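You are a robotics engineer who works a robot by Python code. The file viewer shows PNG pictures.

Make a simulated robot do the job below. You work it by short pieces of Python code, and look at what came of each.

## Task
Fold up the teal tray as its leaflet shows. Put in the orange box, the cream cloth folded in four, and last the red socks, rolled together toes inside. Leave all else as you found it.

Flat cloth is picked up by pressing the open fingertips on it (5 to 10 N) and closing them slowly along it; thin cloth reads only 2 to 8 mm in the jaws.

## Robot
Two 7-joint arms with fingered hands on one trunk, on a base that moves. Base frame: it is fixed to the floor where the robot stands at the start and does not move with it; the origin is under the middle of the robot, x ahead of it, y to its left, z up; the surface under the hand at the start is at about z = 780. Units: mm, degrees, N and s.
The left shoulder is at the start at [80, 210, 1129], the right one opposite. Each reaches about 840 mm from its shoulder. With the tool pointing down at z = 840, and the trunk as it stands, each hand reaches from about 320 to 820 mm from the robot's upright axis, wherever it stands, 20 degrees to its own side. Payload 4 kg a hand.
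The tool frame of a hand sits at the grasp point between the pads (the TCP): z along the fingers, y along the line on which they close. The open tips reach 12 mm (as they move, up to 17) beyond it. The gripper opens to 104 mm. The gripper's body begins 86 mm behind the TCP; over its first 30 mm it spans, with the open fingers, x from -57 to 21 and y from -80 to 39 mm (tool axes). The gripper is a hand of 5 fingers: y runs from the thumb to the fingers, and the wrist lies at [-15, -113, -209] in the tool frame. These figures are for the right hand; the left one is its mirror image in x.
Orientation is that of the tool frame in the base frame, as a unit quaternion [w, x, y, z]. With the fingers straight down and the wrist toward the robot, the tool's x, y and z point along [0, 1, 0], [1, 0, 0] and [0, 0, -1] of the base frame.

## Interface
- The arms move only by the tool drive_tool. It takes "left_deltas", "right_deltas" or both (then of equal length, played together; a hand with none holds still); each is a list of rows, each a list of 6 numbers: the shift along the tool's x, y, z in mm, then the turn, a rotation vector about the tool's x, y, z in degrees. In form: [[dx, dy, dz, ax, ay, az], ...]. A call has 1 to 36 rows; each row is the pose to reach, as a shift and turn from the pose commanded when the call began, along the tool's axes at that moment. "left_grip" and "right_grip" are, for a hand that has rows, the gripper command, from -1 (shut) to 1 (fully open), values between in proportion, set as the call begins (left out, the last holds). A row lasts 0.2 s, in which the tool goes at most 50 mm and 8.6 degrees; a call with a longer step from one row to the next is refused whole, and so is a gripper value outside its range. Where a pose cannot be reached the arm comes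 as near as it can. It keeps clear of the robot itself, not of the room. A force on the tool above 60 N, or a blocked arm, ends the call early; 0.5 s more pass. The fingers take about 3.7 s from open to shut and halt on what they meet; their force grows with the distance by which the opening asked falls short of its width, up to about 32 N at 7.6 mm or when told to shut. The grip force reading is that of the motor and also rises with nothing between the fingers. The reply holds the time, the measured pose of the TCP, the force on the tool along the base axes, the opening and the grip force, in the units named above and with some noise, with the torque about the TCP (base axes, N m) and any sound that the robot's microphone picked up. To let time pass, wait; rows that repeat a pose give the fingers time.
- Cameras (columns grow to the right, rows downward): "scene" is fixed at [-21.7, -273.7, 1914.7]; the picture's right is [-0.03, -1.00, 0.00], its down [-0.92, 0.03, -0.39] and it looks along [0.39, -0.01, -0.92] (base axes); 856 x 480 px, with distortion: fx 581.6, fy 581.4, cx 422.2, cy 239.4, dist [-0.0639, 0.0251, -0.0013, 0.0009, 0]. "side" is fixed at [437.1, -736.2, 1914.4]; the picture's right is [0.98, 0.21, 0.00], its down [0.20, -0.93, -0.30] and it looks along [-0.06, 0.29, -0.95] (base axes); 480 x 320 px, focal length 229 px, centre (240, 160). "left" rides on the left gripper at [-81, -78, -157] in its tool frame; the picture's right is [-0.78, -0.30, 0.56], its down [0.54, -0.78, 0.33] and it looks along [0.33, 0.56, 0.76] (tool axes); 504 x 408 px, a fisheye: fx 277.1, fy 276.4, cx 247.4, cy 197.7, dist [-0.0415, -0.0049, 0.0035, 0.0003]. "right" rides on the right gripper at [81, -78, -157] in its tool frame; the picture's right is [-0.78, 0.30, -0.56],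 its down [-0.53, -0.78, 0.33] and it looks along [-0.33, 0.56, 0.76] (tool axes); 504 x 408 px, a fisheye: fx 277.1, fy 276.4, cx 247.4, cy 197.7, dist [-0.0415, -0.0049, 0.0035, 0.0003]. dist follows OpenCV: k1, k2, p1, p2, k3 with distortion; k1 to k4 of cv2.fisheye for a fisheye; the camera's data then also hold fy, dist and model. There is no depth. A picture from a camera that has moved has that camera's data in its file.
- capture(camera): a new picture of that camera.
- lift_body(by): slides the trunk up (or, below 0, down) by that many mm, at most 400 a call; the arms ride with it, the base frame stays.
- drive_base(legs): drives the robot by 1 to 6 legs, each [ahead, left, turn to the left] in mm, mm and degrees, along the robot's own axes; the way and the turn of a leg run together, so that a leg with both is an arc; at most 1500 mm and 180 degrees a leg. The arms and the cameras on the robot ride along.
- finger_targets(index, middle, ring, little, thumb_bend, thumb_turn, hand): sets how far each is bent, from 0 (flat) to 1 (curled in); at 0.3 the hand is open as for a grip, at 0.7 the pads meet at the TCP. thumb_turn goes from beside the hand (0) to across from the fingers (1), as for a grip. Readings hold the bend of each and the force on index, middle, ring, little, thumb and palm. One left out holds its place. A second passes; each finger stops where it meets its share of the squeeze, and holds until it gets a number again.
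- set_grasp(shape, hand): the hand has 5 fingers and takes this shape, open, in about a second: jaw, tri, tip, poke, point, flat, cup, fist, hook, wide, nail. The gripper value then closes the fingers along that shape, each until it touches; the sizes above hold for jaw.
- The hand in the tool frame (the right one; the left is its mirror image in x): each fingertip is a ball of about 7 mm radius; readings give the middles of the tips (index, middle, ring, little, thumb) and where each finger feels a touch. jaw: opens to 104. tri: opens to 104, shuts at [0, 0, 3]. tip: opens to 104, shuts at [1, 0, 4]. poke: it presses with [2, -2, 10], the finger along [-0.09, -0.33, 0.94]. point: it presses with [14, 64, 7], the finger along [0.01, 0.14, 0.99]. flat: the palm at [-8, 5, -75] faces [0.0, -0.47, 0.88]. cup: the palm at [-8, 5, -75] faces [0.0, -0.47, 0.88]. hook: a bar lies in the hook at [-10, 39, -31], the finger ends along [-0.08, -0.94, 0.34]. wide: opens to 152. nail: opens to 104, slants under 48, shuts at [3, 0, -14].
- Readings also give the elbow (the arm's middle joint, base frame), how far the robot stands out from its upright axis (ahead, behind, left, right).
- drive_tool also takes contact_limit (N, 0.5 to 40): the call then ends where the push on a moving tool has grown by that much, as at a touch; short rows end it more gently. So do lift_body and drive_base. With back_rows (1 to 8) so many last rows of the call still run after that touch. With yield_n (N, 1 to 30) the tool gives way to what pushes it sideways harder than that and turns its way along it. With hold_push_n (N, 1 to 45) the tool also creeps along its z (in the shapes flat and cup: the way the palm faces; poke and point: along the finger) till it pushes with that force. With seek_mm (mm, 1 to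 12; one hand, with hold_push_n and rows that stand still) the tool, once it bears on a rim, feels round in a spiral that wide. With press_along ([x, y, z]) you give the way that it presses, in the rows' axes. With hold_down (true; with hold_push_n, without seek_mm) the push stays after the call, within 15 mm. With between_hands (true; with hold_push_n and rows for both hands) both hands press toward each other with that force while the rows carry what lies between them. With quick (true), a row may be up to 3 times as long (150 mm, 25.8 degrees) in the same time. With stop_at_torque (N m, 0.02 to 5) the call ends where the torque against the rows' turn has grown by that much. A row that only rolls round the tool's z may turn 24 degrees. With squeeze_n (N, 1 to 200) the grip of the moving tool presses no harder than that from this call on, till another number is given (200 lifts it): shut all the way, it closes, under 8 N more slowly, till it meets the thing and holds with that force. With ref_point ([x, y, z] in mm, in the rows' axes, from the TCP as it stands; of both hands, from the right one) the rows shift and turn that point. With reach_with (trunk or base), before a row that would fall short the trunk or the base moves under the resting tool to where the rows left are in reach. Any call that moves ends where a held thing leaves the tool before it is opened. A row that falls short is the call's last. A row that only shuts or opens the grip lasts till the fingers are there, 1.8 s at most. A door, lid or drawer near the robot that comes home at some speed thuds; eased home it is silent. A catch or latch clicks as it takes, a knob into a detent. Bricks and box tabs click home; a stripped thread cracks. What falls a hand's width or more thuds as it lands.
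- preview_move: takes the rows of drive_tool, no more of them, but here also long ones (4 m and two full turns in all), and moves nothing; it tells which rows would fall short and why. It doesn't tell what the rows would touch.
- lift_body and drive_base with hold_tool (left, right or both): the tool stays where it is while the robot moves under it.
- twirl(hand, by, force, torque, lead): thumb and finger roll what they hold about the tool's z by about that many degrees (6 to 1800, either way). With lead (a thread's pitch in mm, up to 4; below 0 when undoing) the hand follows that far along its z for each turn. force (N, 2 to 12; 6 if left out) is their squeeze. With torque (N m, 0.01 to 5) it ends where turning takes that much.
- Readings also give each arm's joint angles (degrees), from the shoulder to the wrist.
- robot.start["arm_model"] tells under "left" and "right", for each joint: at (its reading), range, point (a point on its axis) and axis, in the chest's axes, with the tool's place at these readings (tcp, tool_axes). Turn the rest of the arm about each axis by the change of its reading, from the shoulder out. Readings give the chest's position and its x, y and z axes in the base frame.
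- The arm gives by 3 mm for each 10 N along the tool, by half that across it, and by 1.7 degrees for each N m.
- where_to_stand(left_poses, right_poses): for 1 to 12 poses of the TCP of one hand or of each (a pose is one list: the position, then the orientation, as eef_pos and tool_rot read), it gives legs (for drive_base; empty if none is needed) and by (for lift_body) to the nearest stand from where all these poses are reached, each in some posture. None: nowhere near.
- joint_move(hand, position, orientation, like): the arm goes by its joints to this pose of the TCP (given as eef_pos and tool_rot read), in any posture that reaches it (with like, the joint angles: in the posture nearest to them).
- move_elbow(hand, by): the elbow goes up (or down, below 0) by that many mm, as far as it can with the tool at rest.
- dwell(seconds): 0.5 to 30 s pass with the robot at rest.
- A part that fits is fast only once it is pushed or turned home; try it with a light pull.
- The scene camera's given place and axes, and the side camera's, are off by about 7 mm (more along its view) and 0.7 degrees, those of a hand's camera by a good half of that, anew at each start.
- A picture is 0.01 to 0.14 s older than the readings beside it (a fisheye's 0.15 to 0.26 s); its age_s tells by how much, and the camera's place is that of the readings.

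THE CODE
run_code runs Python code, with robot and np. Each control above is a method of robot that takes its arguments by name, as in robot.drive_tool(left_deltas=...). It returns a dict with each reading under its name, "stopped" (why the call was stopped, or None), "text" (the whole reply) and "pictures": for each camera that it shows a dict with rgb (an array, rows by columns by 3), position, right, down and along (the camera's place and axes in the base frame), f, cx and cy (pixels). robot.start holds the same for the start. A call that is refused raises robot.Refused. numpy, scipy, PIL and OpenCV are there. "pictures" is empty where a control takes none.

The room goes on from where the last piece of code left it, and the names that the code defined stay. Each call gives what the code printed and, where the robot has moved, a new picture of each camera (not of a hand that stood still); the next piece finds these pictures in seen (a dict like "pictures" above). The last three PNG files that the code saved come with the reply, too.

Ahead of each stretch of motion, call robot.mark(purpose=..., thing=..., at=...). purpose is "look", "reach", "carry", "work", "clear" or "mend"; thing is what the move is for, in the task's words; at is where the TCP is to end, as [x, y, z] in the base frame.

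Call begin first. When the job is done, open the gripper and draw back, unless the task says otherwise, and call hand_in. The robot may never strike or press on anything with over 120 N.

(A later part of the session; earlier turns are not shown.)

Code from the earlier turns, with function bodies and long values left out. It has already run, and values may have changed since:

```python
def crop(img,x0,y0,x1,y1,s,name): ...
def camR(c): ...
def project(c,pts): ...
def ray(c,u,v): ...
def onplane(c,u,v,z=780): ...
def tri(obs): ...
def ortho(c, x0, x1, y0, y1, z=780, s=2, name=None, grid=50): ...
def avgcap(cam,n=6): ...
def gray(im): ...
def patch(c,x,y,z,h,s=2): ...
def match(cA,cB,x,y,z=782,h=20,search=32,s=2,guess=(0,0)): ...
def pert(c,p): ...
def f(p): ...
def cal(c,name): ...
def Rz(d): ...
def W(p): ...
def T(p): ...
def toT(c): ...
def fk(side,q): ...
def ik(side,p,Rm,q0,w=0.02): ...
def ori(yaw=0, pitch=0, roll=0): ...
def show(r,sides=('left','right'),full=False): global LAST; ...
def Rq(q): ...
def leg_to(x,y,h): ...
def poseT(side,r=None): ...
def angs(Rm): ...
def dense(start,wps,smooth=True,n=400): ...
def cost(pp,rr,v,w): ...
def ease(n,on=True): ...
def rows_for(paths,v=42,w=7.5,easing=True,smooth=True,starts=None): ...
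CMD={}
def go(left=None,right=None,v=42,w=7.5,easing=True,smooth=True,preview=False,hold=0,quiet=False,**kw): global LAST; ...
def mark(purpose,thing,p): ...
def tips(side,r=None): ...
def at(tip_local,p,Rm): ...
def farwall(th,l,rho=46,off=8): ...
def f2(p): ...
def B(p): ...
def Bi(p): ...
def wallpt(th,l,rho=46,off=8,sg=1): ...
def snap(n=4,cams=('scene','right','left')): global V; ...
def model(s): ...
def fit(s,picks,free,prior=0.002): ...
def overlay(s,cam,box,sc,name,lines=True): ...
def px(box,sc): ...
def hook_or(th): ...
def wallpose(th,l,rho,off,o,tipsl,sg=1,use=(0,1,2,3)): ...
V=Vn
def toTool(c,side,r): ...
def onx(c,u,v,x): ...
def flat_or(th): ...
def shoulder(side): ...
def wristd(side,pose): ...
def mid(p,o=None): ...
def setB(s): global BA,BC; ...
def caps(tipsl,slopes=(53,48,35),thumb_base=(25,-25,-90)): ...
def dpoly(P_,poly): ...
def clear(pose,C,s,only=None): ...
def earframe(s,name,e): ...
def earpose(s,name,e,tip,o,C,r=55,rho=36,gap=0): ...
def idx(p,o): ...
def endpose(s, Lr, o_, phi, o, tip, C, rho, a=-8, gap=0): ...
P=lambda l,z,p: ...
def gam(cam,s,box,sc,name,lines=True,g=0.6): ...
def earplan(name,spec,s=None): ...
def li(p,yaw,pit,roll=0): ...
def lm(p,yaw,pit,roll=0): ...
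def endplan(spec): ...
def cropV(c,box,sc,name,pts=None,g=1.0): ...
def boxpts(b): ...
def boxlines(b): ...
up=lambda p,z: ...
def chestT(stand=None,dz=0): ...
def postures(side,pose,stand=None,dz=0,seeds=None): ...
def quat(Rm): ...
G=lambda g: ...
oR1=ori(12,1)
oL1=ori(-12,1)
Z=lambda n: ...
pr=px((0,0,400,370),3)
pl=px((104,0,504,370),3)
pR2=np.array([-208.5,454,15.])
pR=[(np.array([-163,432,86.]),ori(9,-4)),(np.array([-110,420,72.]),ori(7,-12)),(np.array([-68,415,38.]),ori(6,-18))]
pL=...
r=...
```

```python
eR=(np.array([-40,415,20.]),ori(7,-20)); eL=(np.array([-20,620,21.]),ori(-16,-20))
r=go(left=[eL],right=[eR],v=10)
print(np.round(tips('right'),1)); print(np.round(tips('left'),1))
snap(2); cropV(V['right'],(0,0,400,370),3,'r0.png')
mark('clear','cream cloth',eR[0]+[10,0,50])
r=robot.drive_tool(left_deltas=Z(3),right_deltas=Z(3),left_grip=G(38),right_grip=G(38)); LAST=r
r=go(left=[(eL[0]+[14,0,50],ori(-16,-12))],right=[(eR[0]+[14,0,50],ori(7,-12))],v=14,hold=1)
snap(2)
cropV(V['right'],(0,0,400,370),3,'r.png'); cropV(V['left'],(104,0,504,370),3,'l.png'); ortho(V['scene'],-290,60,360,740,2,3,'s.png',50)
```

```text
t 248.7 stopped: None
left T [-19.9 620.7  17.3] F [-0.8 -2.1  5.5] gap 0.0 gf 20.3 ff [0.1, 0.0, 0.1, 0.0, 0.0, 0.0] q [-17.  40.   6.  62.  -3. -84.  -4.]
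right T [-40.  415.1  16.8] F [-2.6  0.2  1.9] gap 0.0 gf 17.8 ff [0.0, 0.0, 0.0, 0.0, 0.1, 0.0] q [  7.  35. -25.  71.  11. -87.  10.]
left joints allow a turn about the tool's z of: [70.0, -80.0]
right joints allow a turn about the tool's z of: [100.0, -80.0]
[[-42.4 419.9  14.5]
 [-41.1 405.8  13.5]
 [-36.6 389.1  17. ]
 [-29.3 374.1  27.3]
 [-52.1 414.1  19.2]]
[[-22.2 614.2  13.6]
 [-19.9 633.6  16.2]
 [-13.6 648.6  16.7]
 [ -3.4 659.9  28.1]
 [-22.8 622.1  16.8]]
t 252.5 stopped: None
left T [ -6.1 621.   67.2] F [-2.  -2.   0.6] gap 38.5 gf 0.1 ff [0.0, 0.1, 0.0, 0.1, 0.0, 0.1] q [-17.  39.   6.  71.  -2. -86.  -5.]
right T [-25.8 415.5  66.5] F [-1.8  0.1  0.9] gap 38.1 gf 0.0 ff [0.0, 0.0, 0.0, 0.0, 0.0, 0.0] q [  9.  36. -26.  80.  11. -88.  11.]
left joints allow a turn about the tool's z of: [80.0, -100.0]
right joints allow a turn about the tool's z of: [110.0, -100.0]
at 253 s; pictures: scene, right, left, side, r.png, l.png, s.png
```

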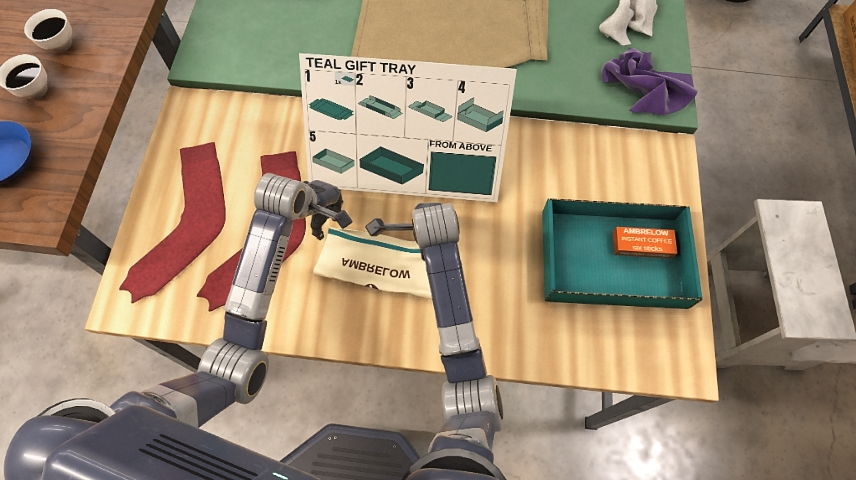

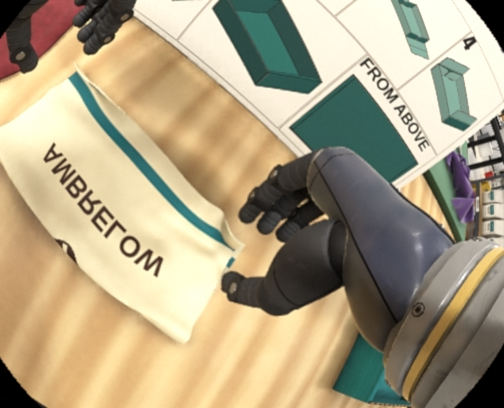

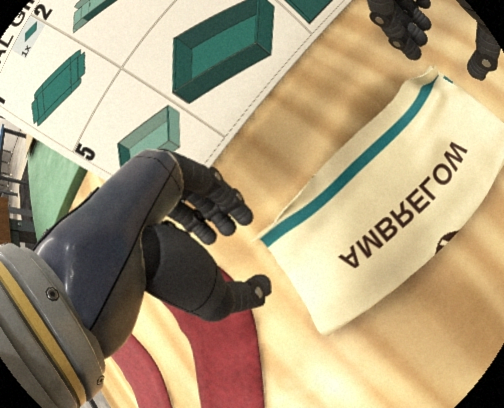

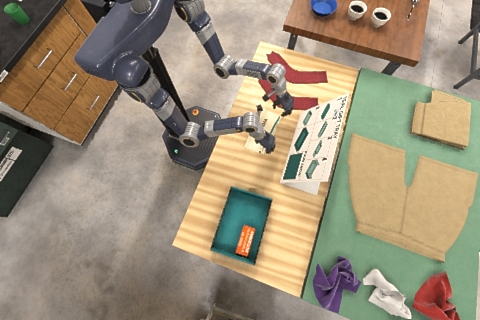

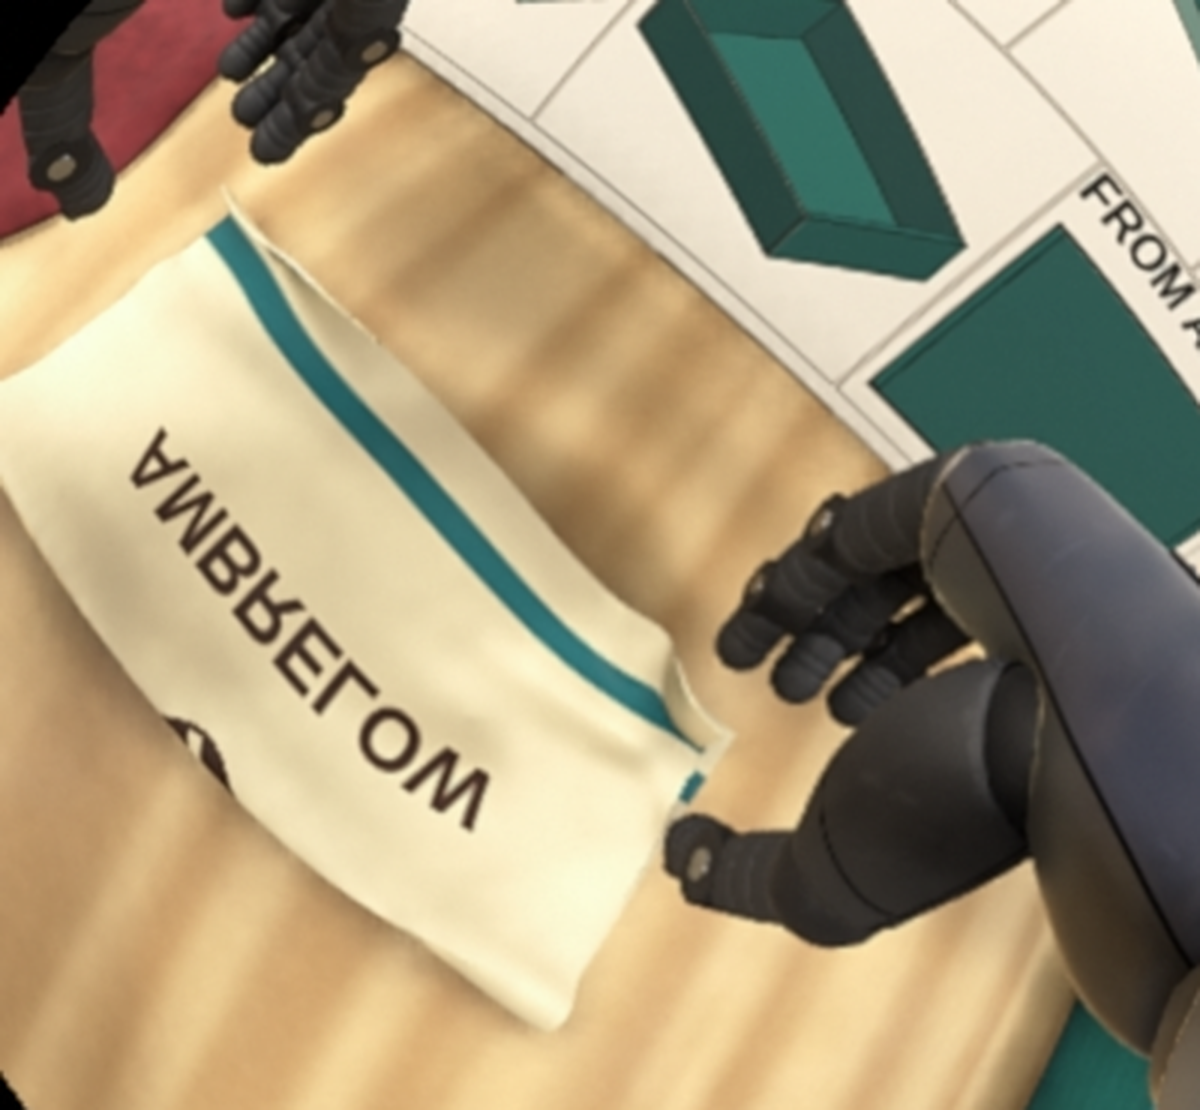

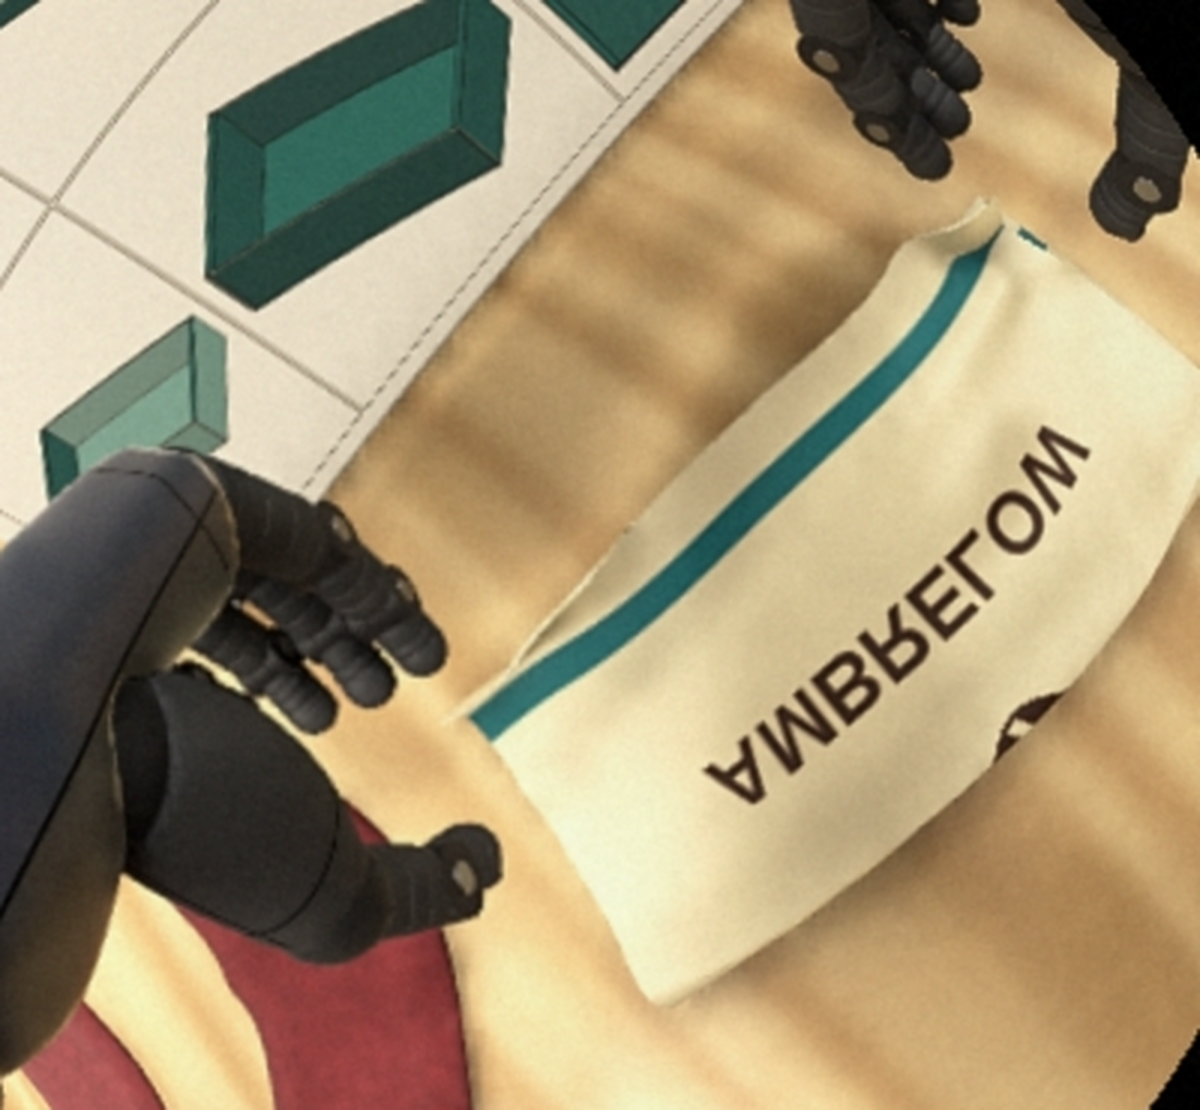

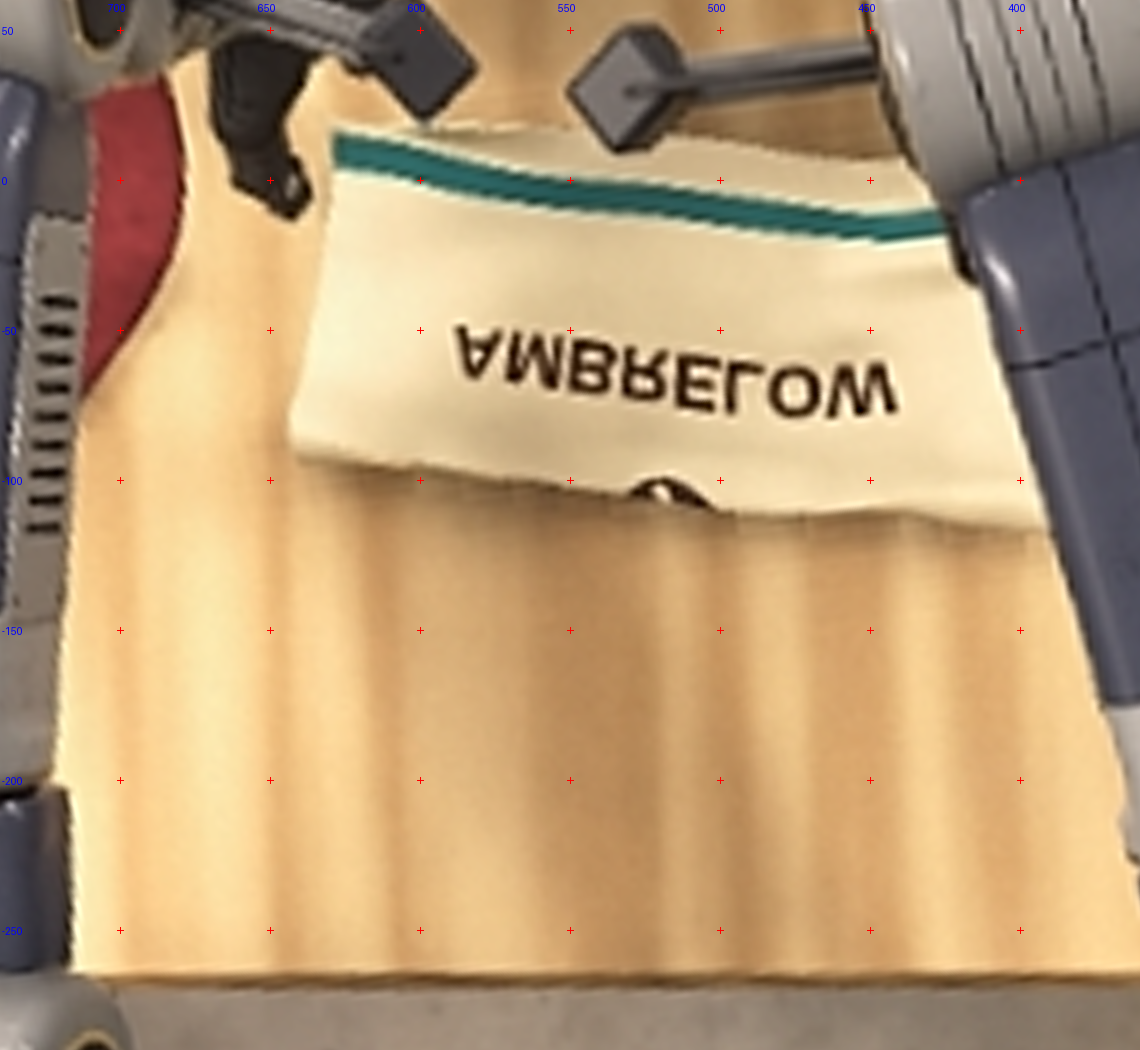

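```python
for n,a_,b_ in[('topL',(226,186),(446,720)),('stripeL_near',(205,236),(494,742)),('stripeL_far',(232,213),(470,714)),('topR',(716,735),(984,198)),('hemR',(668,636),(904,243)),('botstripeR',(686,802),(1046,250)),('botstripeR2',(704,773),(1020,228)),('topstripeR',(704,751),(1003,226)),('botR',(735,735),(1000,205)),('bean',(200,752),(1022,728)),('W',(472,830),(1088,455)),('A',(132,485),(752,802)),('hemM',(378,342),(630,528))]:
    p,e=tri([(V['right'],*pr(*a_)),(V['left'],*pl(*b_))]); print(n,np.round(p,1),np.round(e,1))
a=ortho(V['right'],-150,60,350,690,6,3,'r.png',50); b=ortho(V['left'],-150,60,350,690,6,3,'l.png',50)
```

```text
topL [ 17.9 634.4  10.3] [0.8 0.8]
stripeL_near [  6.4 632.5  -4.8] [0.6 0.6]
stripeL_far [ 18.5 632.   -3.8] [0.6 0.6]
topR [-10.6 399.6  16.5] [1.6 1.6]
hemR [  5.9 426.9   7.4] [0.2 0.2]
botstripeR [-30.2 387.4  -5. ] [0.3 0.3]
botstripeR2 [-19.9 389.6   0. ] [0.1 0.1]
topstripeR [-15.  394.7   2.4] [0.4 0.4]
botR [-10.8 394.8  14.3] [2.9 2.9]
bean [-109.3  517.3   -3.5] [0.3 0.3]
W [-77.  438.7  -9. ] [0.5 0.5]
A [-64.7 588.5 -14. ] [0.4 0.4]
hemM [ 16.5 554.5   5. ] [0.1 0.1]
at 253 s; pictures: r.png, l.png
```

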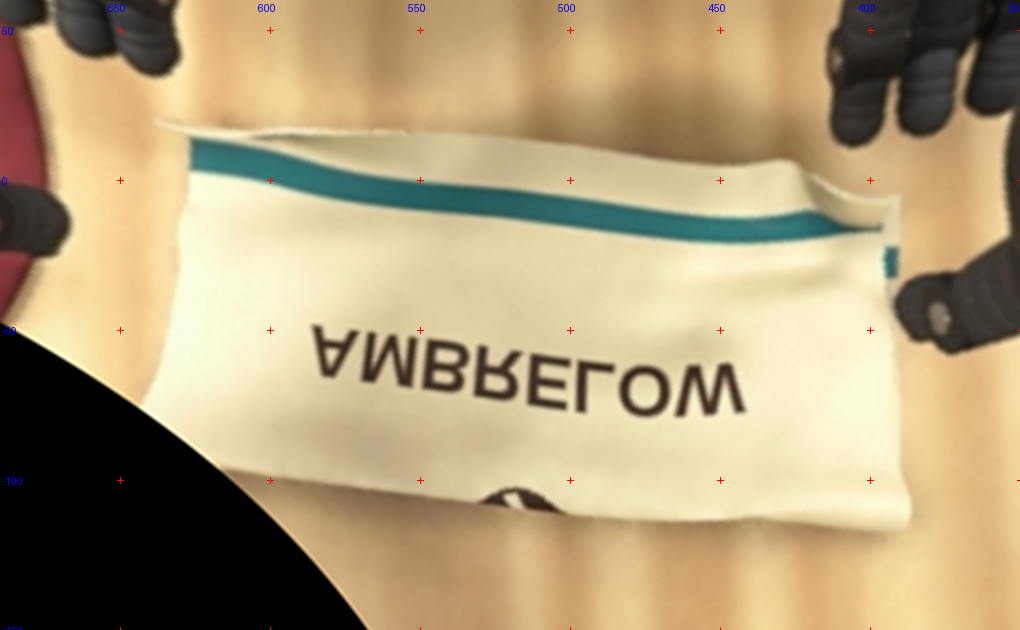

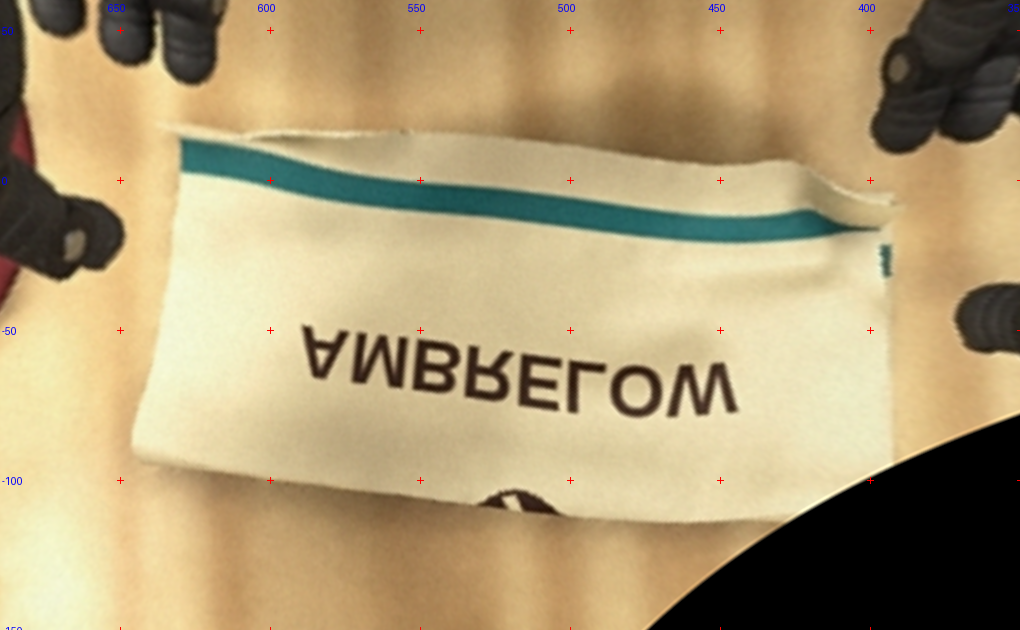

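```python
oR2=ori(84.5,0); pR3=np.array([-62,421,17.])
Lside=(np.array([-70,760,105.]),ori(-30,0))
mark('reach','cream cloth: right end',pR3)
r=go(right=[(np.array([-50,419,60.]),ori(60,-3)),(up(pR3,40),oR2),(pR3,oR2)],left=[Lside],v=30,w=8,right_grip=G(38))
r=robot.drive_tool(right_deltas=Z(5),hold_push_n=11); show(r,('right',))
print(np.round(tips('right'),1))
mark('work','cream cloth: pinch right end',up(pR3,12))
r=robot.drive_tool(right_deltas=Z(10),hold_push_n=11,right_grip=-1,squeeze_n=7); show(r,('right',)); CMD.pop('right',None)
print(np.round(tips('right'),1))
snap(2)
cropV(V['right'],(60,40,400,370),3.5,'r.png'); cropV(V['left'],(250,0,504,200),5,'l.png')
```

```text
t 255.5 stopped: None
left T [-70.3 761.2 101.3] F [-1.5 -1.8  2.6] gap 38.5 gf 0.1 ff [0.0, 0.0, 0.0, 0.1, 0.0, 0.0] q [  2.  25.  14.  98.  19. -94. -39.]
right T [-62.5 421.2  13.7] F [-1.3  1.4  1.2] gap 37.9 gf 0.0 ff [0.0, 0.1, 0.0, 0.0, 0.0, 0.1] q [ 19.  37. -28.  64.  52. -89. -77.]
left joints allow a turn about the tool's z of: [160.0, -220.0]
right joints allow a turn about the tool's z of: [240.0, -100.0]
t 257.0 stopped: None
right T [-61.9 421.7  13.5] F [-2.3  1.5 11.6] gap 35.9 gf 0.0 ff [0.1, 0.1, 0.0, 0.0, 0.0, 0.0] q [ 19.  37. -28.  64.  52. -89. -77.]
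right joints allow a turn about the tool's z of: [240.0, -100.0]
[[-65.9 448.3   9.9]
 [-48.9 446.6   9.6]
 [-31.9 445.9  13.5]
 [-16.5 446.7  24.7]
 [-64.6 394.8   9.8]]
t 260.8 stopped: None
right T [-62.1 421.7  12.9] F [-0.7  1.5 10.9] gap 0.0 gf 6.9 ff [0.0, 0.0, 0.0, 0.0, 0.0, 0.0] q [ 19.  37. -28.  64.  52. -89. -77.]
right joints allow a turn about the tool's z of: [240.0, -100.0]
[[-68.1 422.2   9.5]
 [-50.4 419.4   9.1]
 [-34.3 418.4  13.4]
 [-18.9 418.3  25.5]
 [-63.  405.4  10.7]]
at 261 s; pictures: scene, right, left, side, r.png, l.png
```

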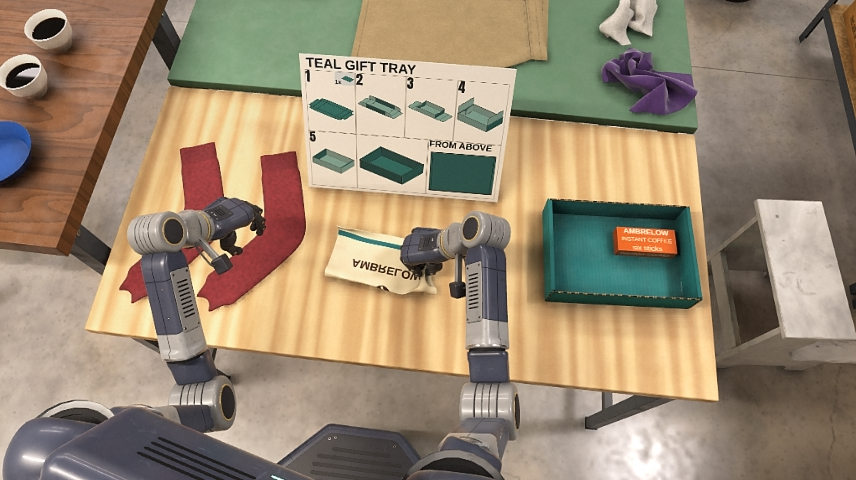

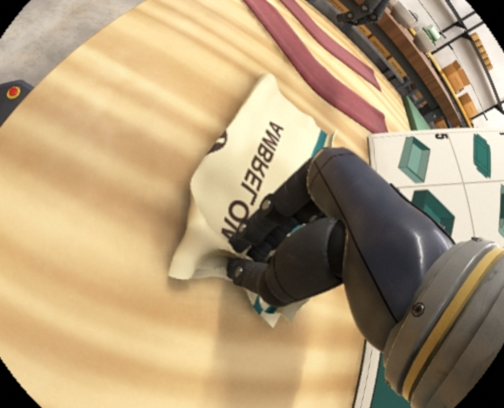

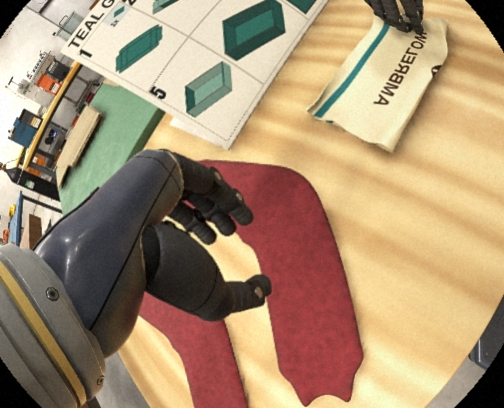

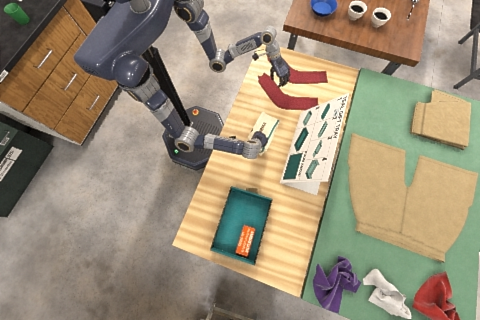

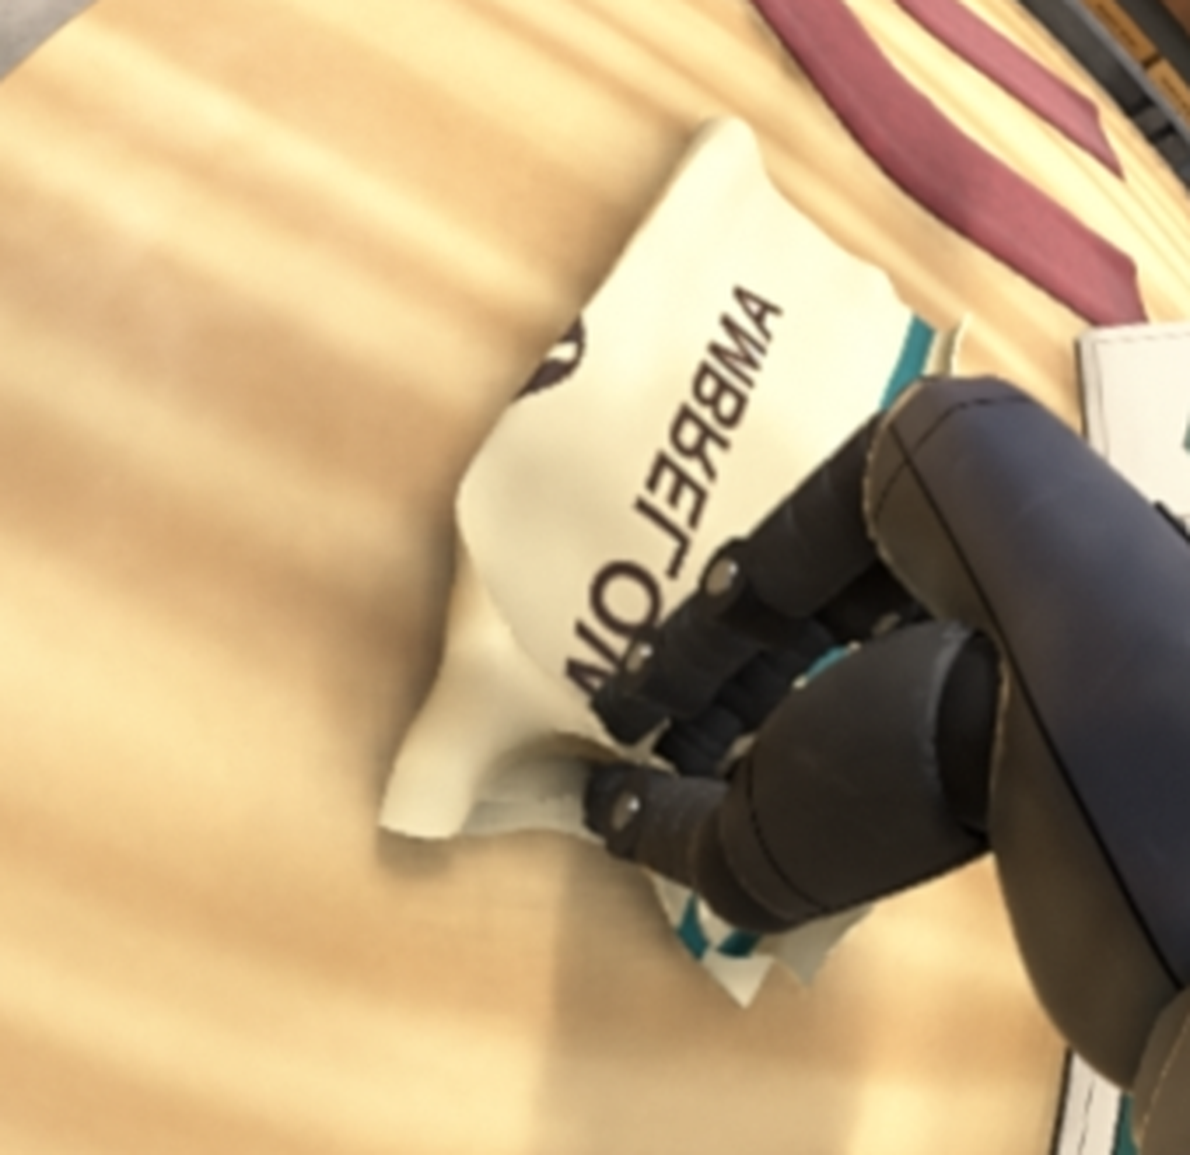

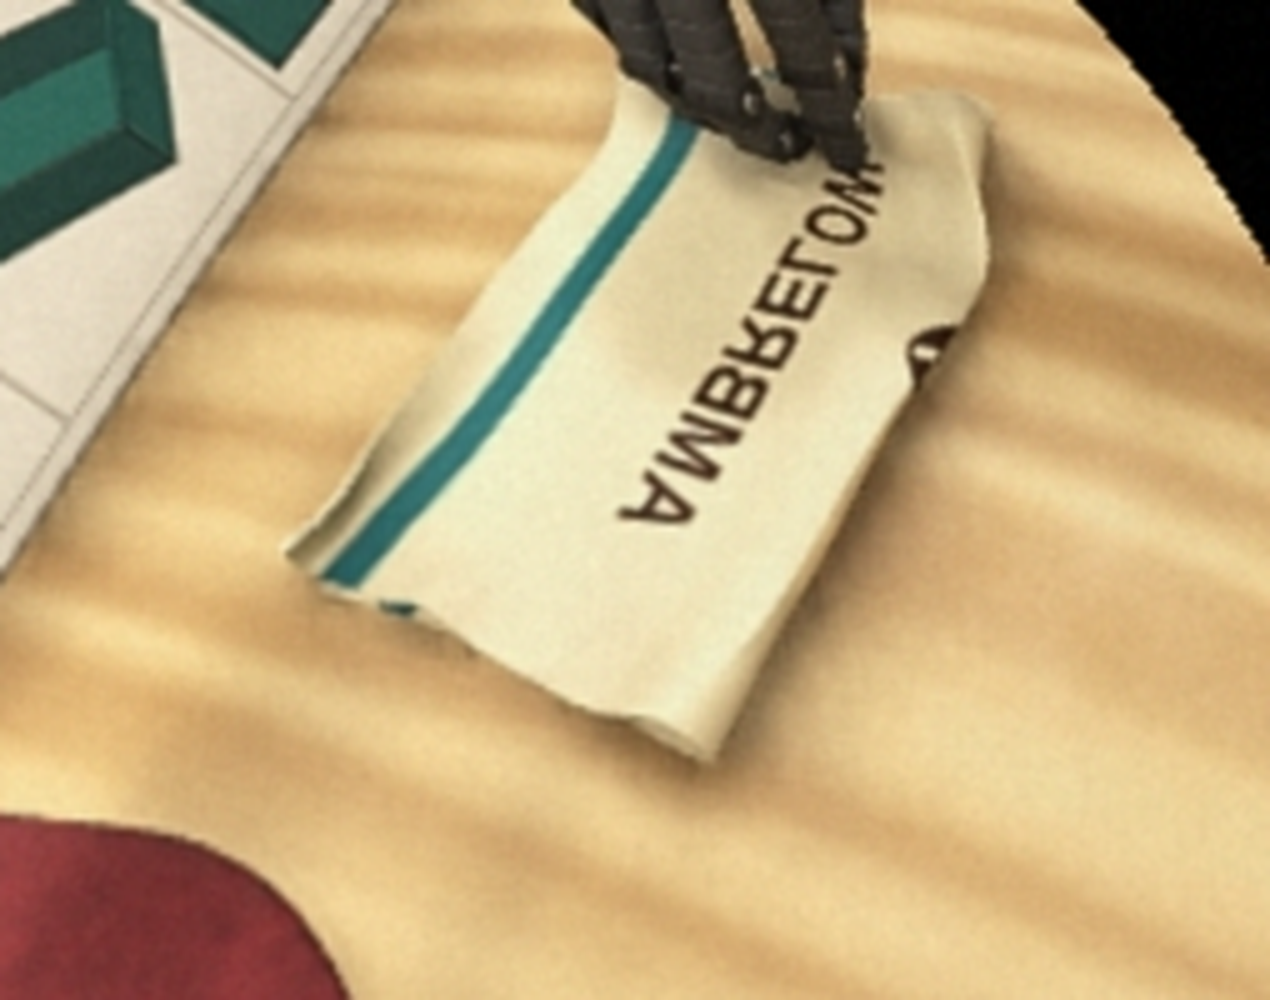

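```python
mark('carry','cream cloth: second fold',[-45,590,18])
r=robot.drive_tool(right_deltas=[[0,0,-1,0,0,0],[0,0,-2,0,0,0],[0,0,-2,0,0,0]],right_grip=-1,squeeze_n=20); show(r,('right',))
r=go(right=[(np.array([-62,424,50.]),oR2)],v=12,hold=1)
print(np.round(tips('right'),1))
snap(2)
cropV(V['right'],(60,40,400,400),3.2,'r.png'); cropV(V['left'],(250,0,504,200),5,'l.png'); cropV(V['side'],(225,100,305,175),14,'d.png')
```

```text
t 261.7 stopped: None
right T [-62.  421.9  13.2] F [0.6 1.5 5.5] gap 0.0 gf 19.7 ff [0.1, 0.1, 0.1, 0.1, 0.0, 0.1] q [ 19.  37. -28.  64.  52. -89. -77.]
right joints allow a turn about the tool's z of: [240.0, -100.0]
t 263.0 stopped: None
right T [-62.3 424.1  46.9] F [-0.7  0.6  1.4] gap 0.0 gf 19.9 ff [0.1, 0.1, 0.0, 0.1, 0.0, 0.0] q [ 19.  38. -27.  68.  53. -93. -73.]
right joints allow a turn about the tool's z of: [250.0, -110.0]
[[-69.3 423.9  44.1]
 [-51.1 422.7  42.4]
 [-34.5 420.5  47.1]
 [-18.9 420.2  59. ]
 [-63.3 410.3  43.1]]
Traceback (most recent call last):
  File "code123", line 6, in <module>
    cropV(V['right'],(60,40,400,400),3.2,'r.png'); cropV(V['left'],(250,0,504,200),5,'l.png'); cropV(V['side'],(225,100,305,175),14,'d.png')
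                                                                                                     ~^^^^^^^^
KeyError: 'side'
at 263 s; pictures: scene, right, side, r.png, l.png
```

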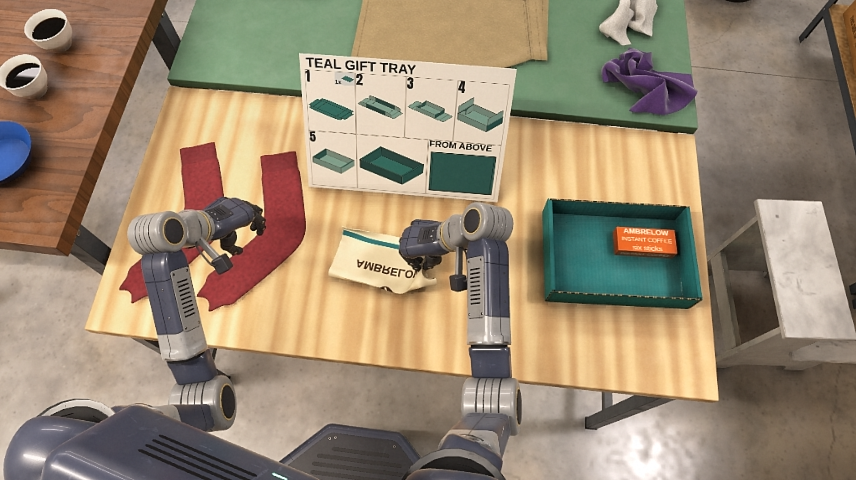

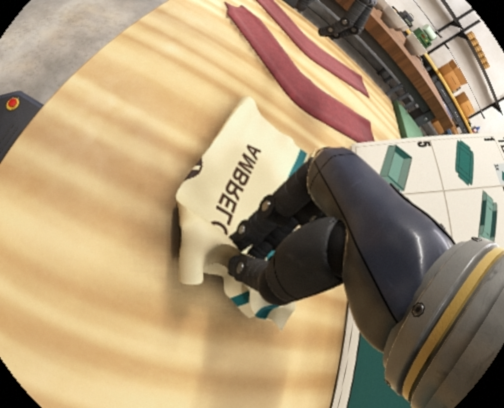

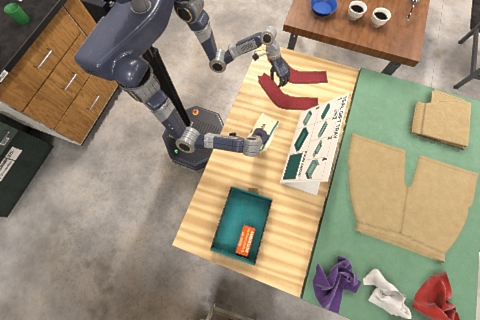

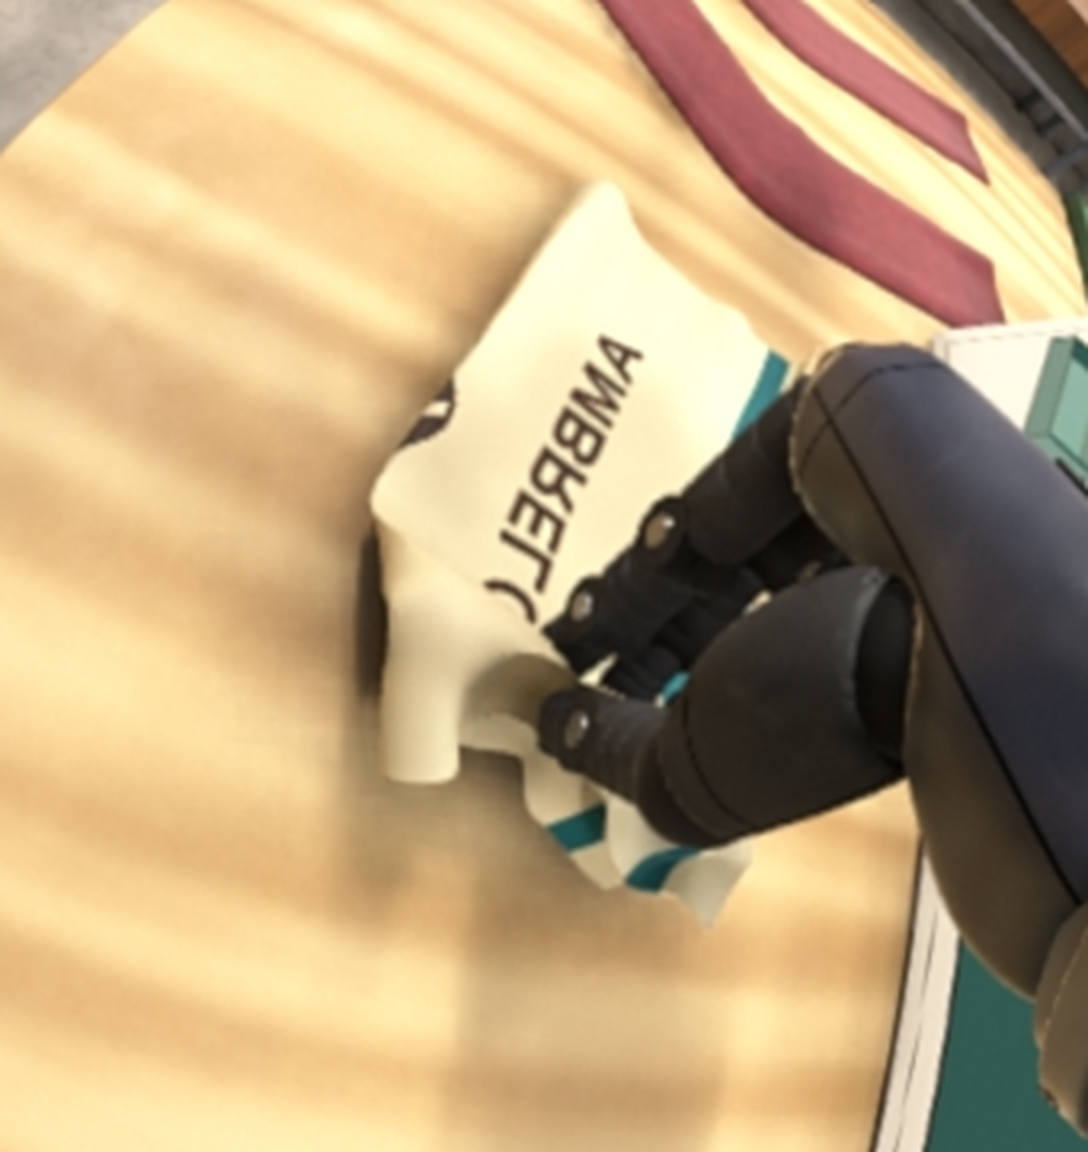

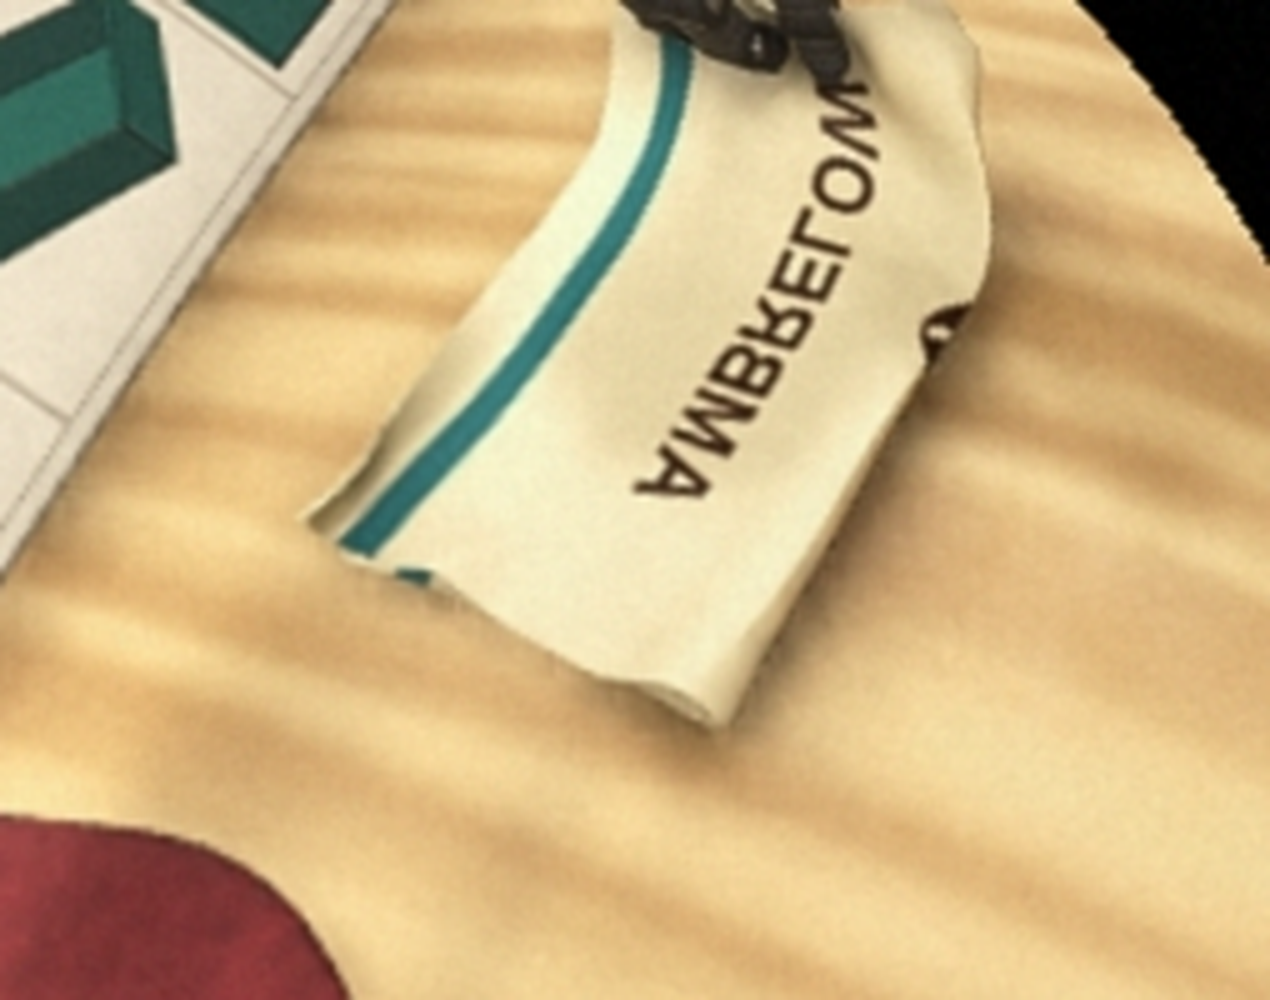

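```python
mark('mend','cream cloth: right end',[-62,412,30])
r=go(right=[(np.array([-62,420,19.]),oR2)],v=12)
r=robot.drive_tool(right_deltas=Z(1),right_grip=G(42)); LAST=r
r=go(right=[(np.array([-62,408,40.]),oR2)],v=12,hold=1)
snap(3,('right','left','scene'))
cropV(V['right'],(60,40,400,400),3.2,'r.png'); ortho(V['right'],-150,60,330,670,4,3,'o.png',50); ortho(V['scene'],-150,60,330,670,4,3,'s.png',50)
```

```text
t 264.3 stopped: None
right T [-62.8 419.2  15.6] F [0.1 2.3 1.1] gap 0.0 gf 19.6 ff [0.0, 0.1, 0.1, 0.1, 0.0, 0.0] q [ 19.  36. -27.  64.  52. -90. -77.]
right joints allow a turn about the tool's z of: [240.0, -100.0]
t 266.5 stopped: None
right T [-62.8 407.1  36.9] F [-1.1 -0.6  0.5] gap 42.0 gf 0.0 ff [0.0, 0.0, 0.1, 0.0, 0.1, 0.0] q [ 20.  38. -26.  67.  53. -93. -76.]
right joints allow a turn about the tool's z of: [250.0, -100.0]
at 266 s; pictures: scene, right, side, r.png, o.png, s.png
```

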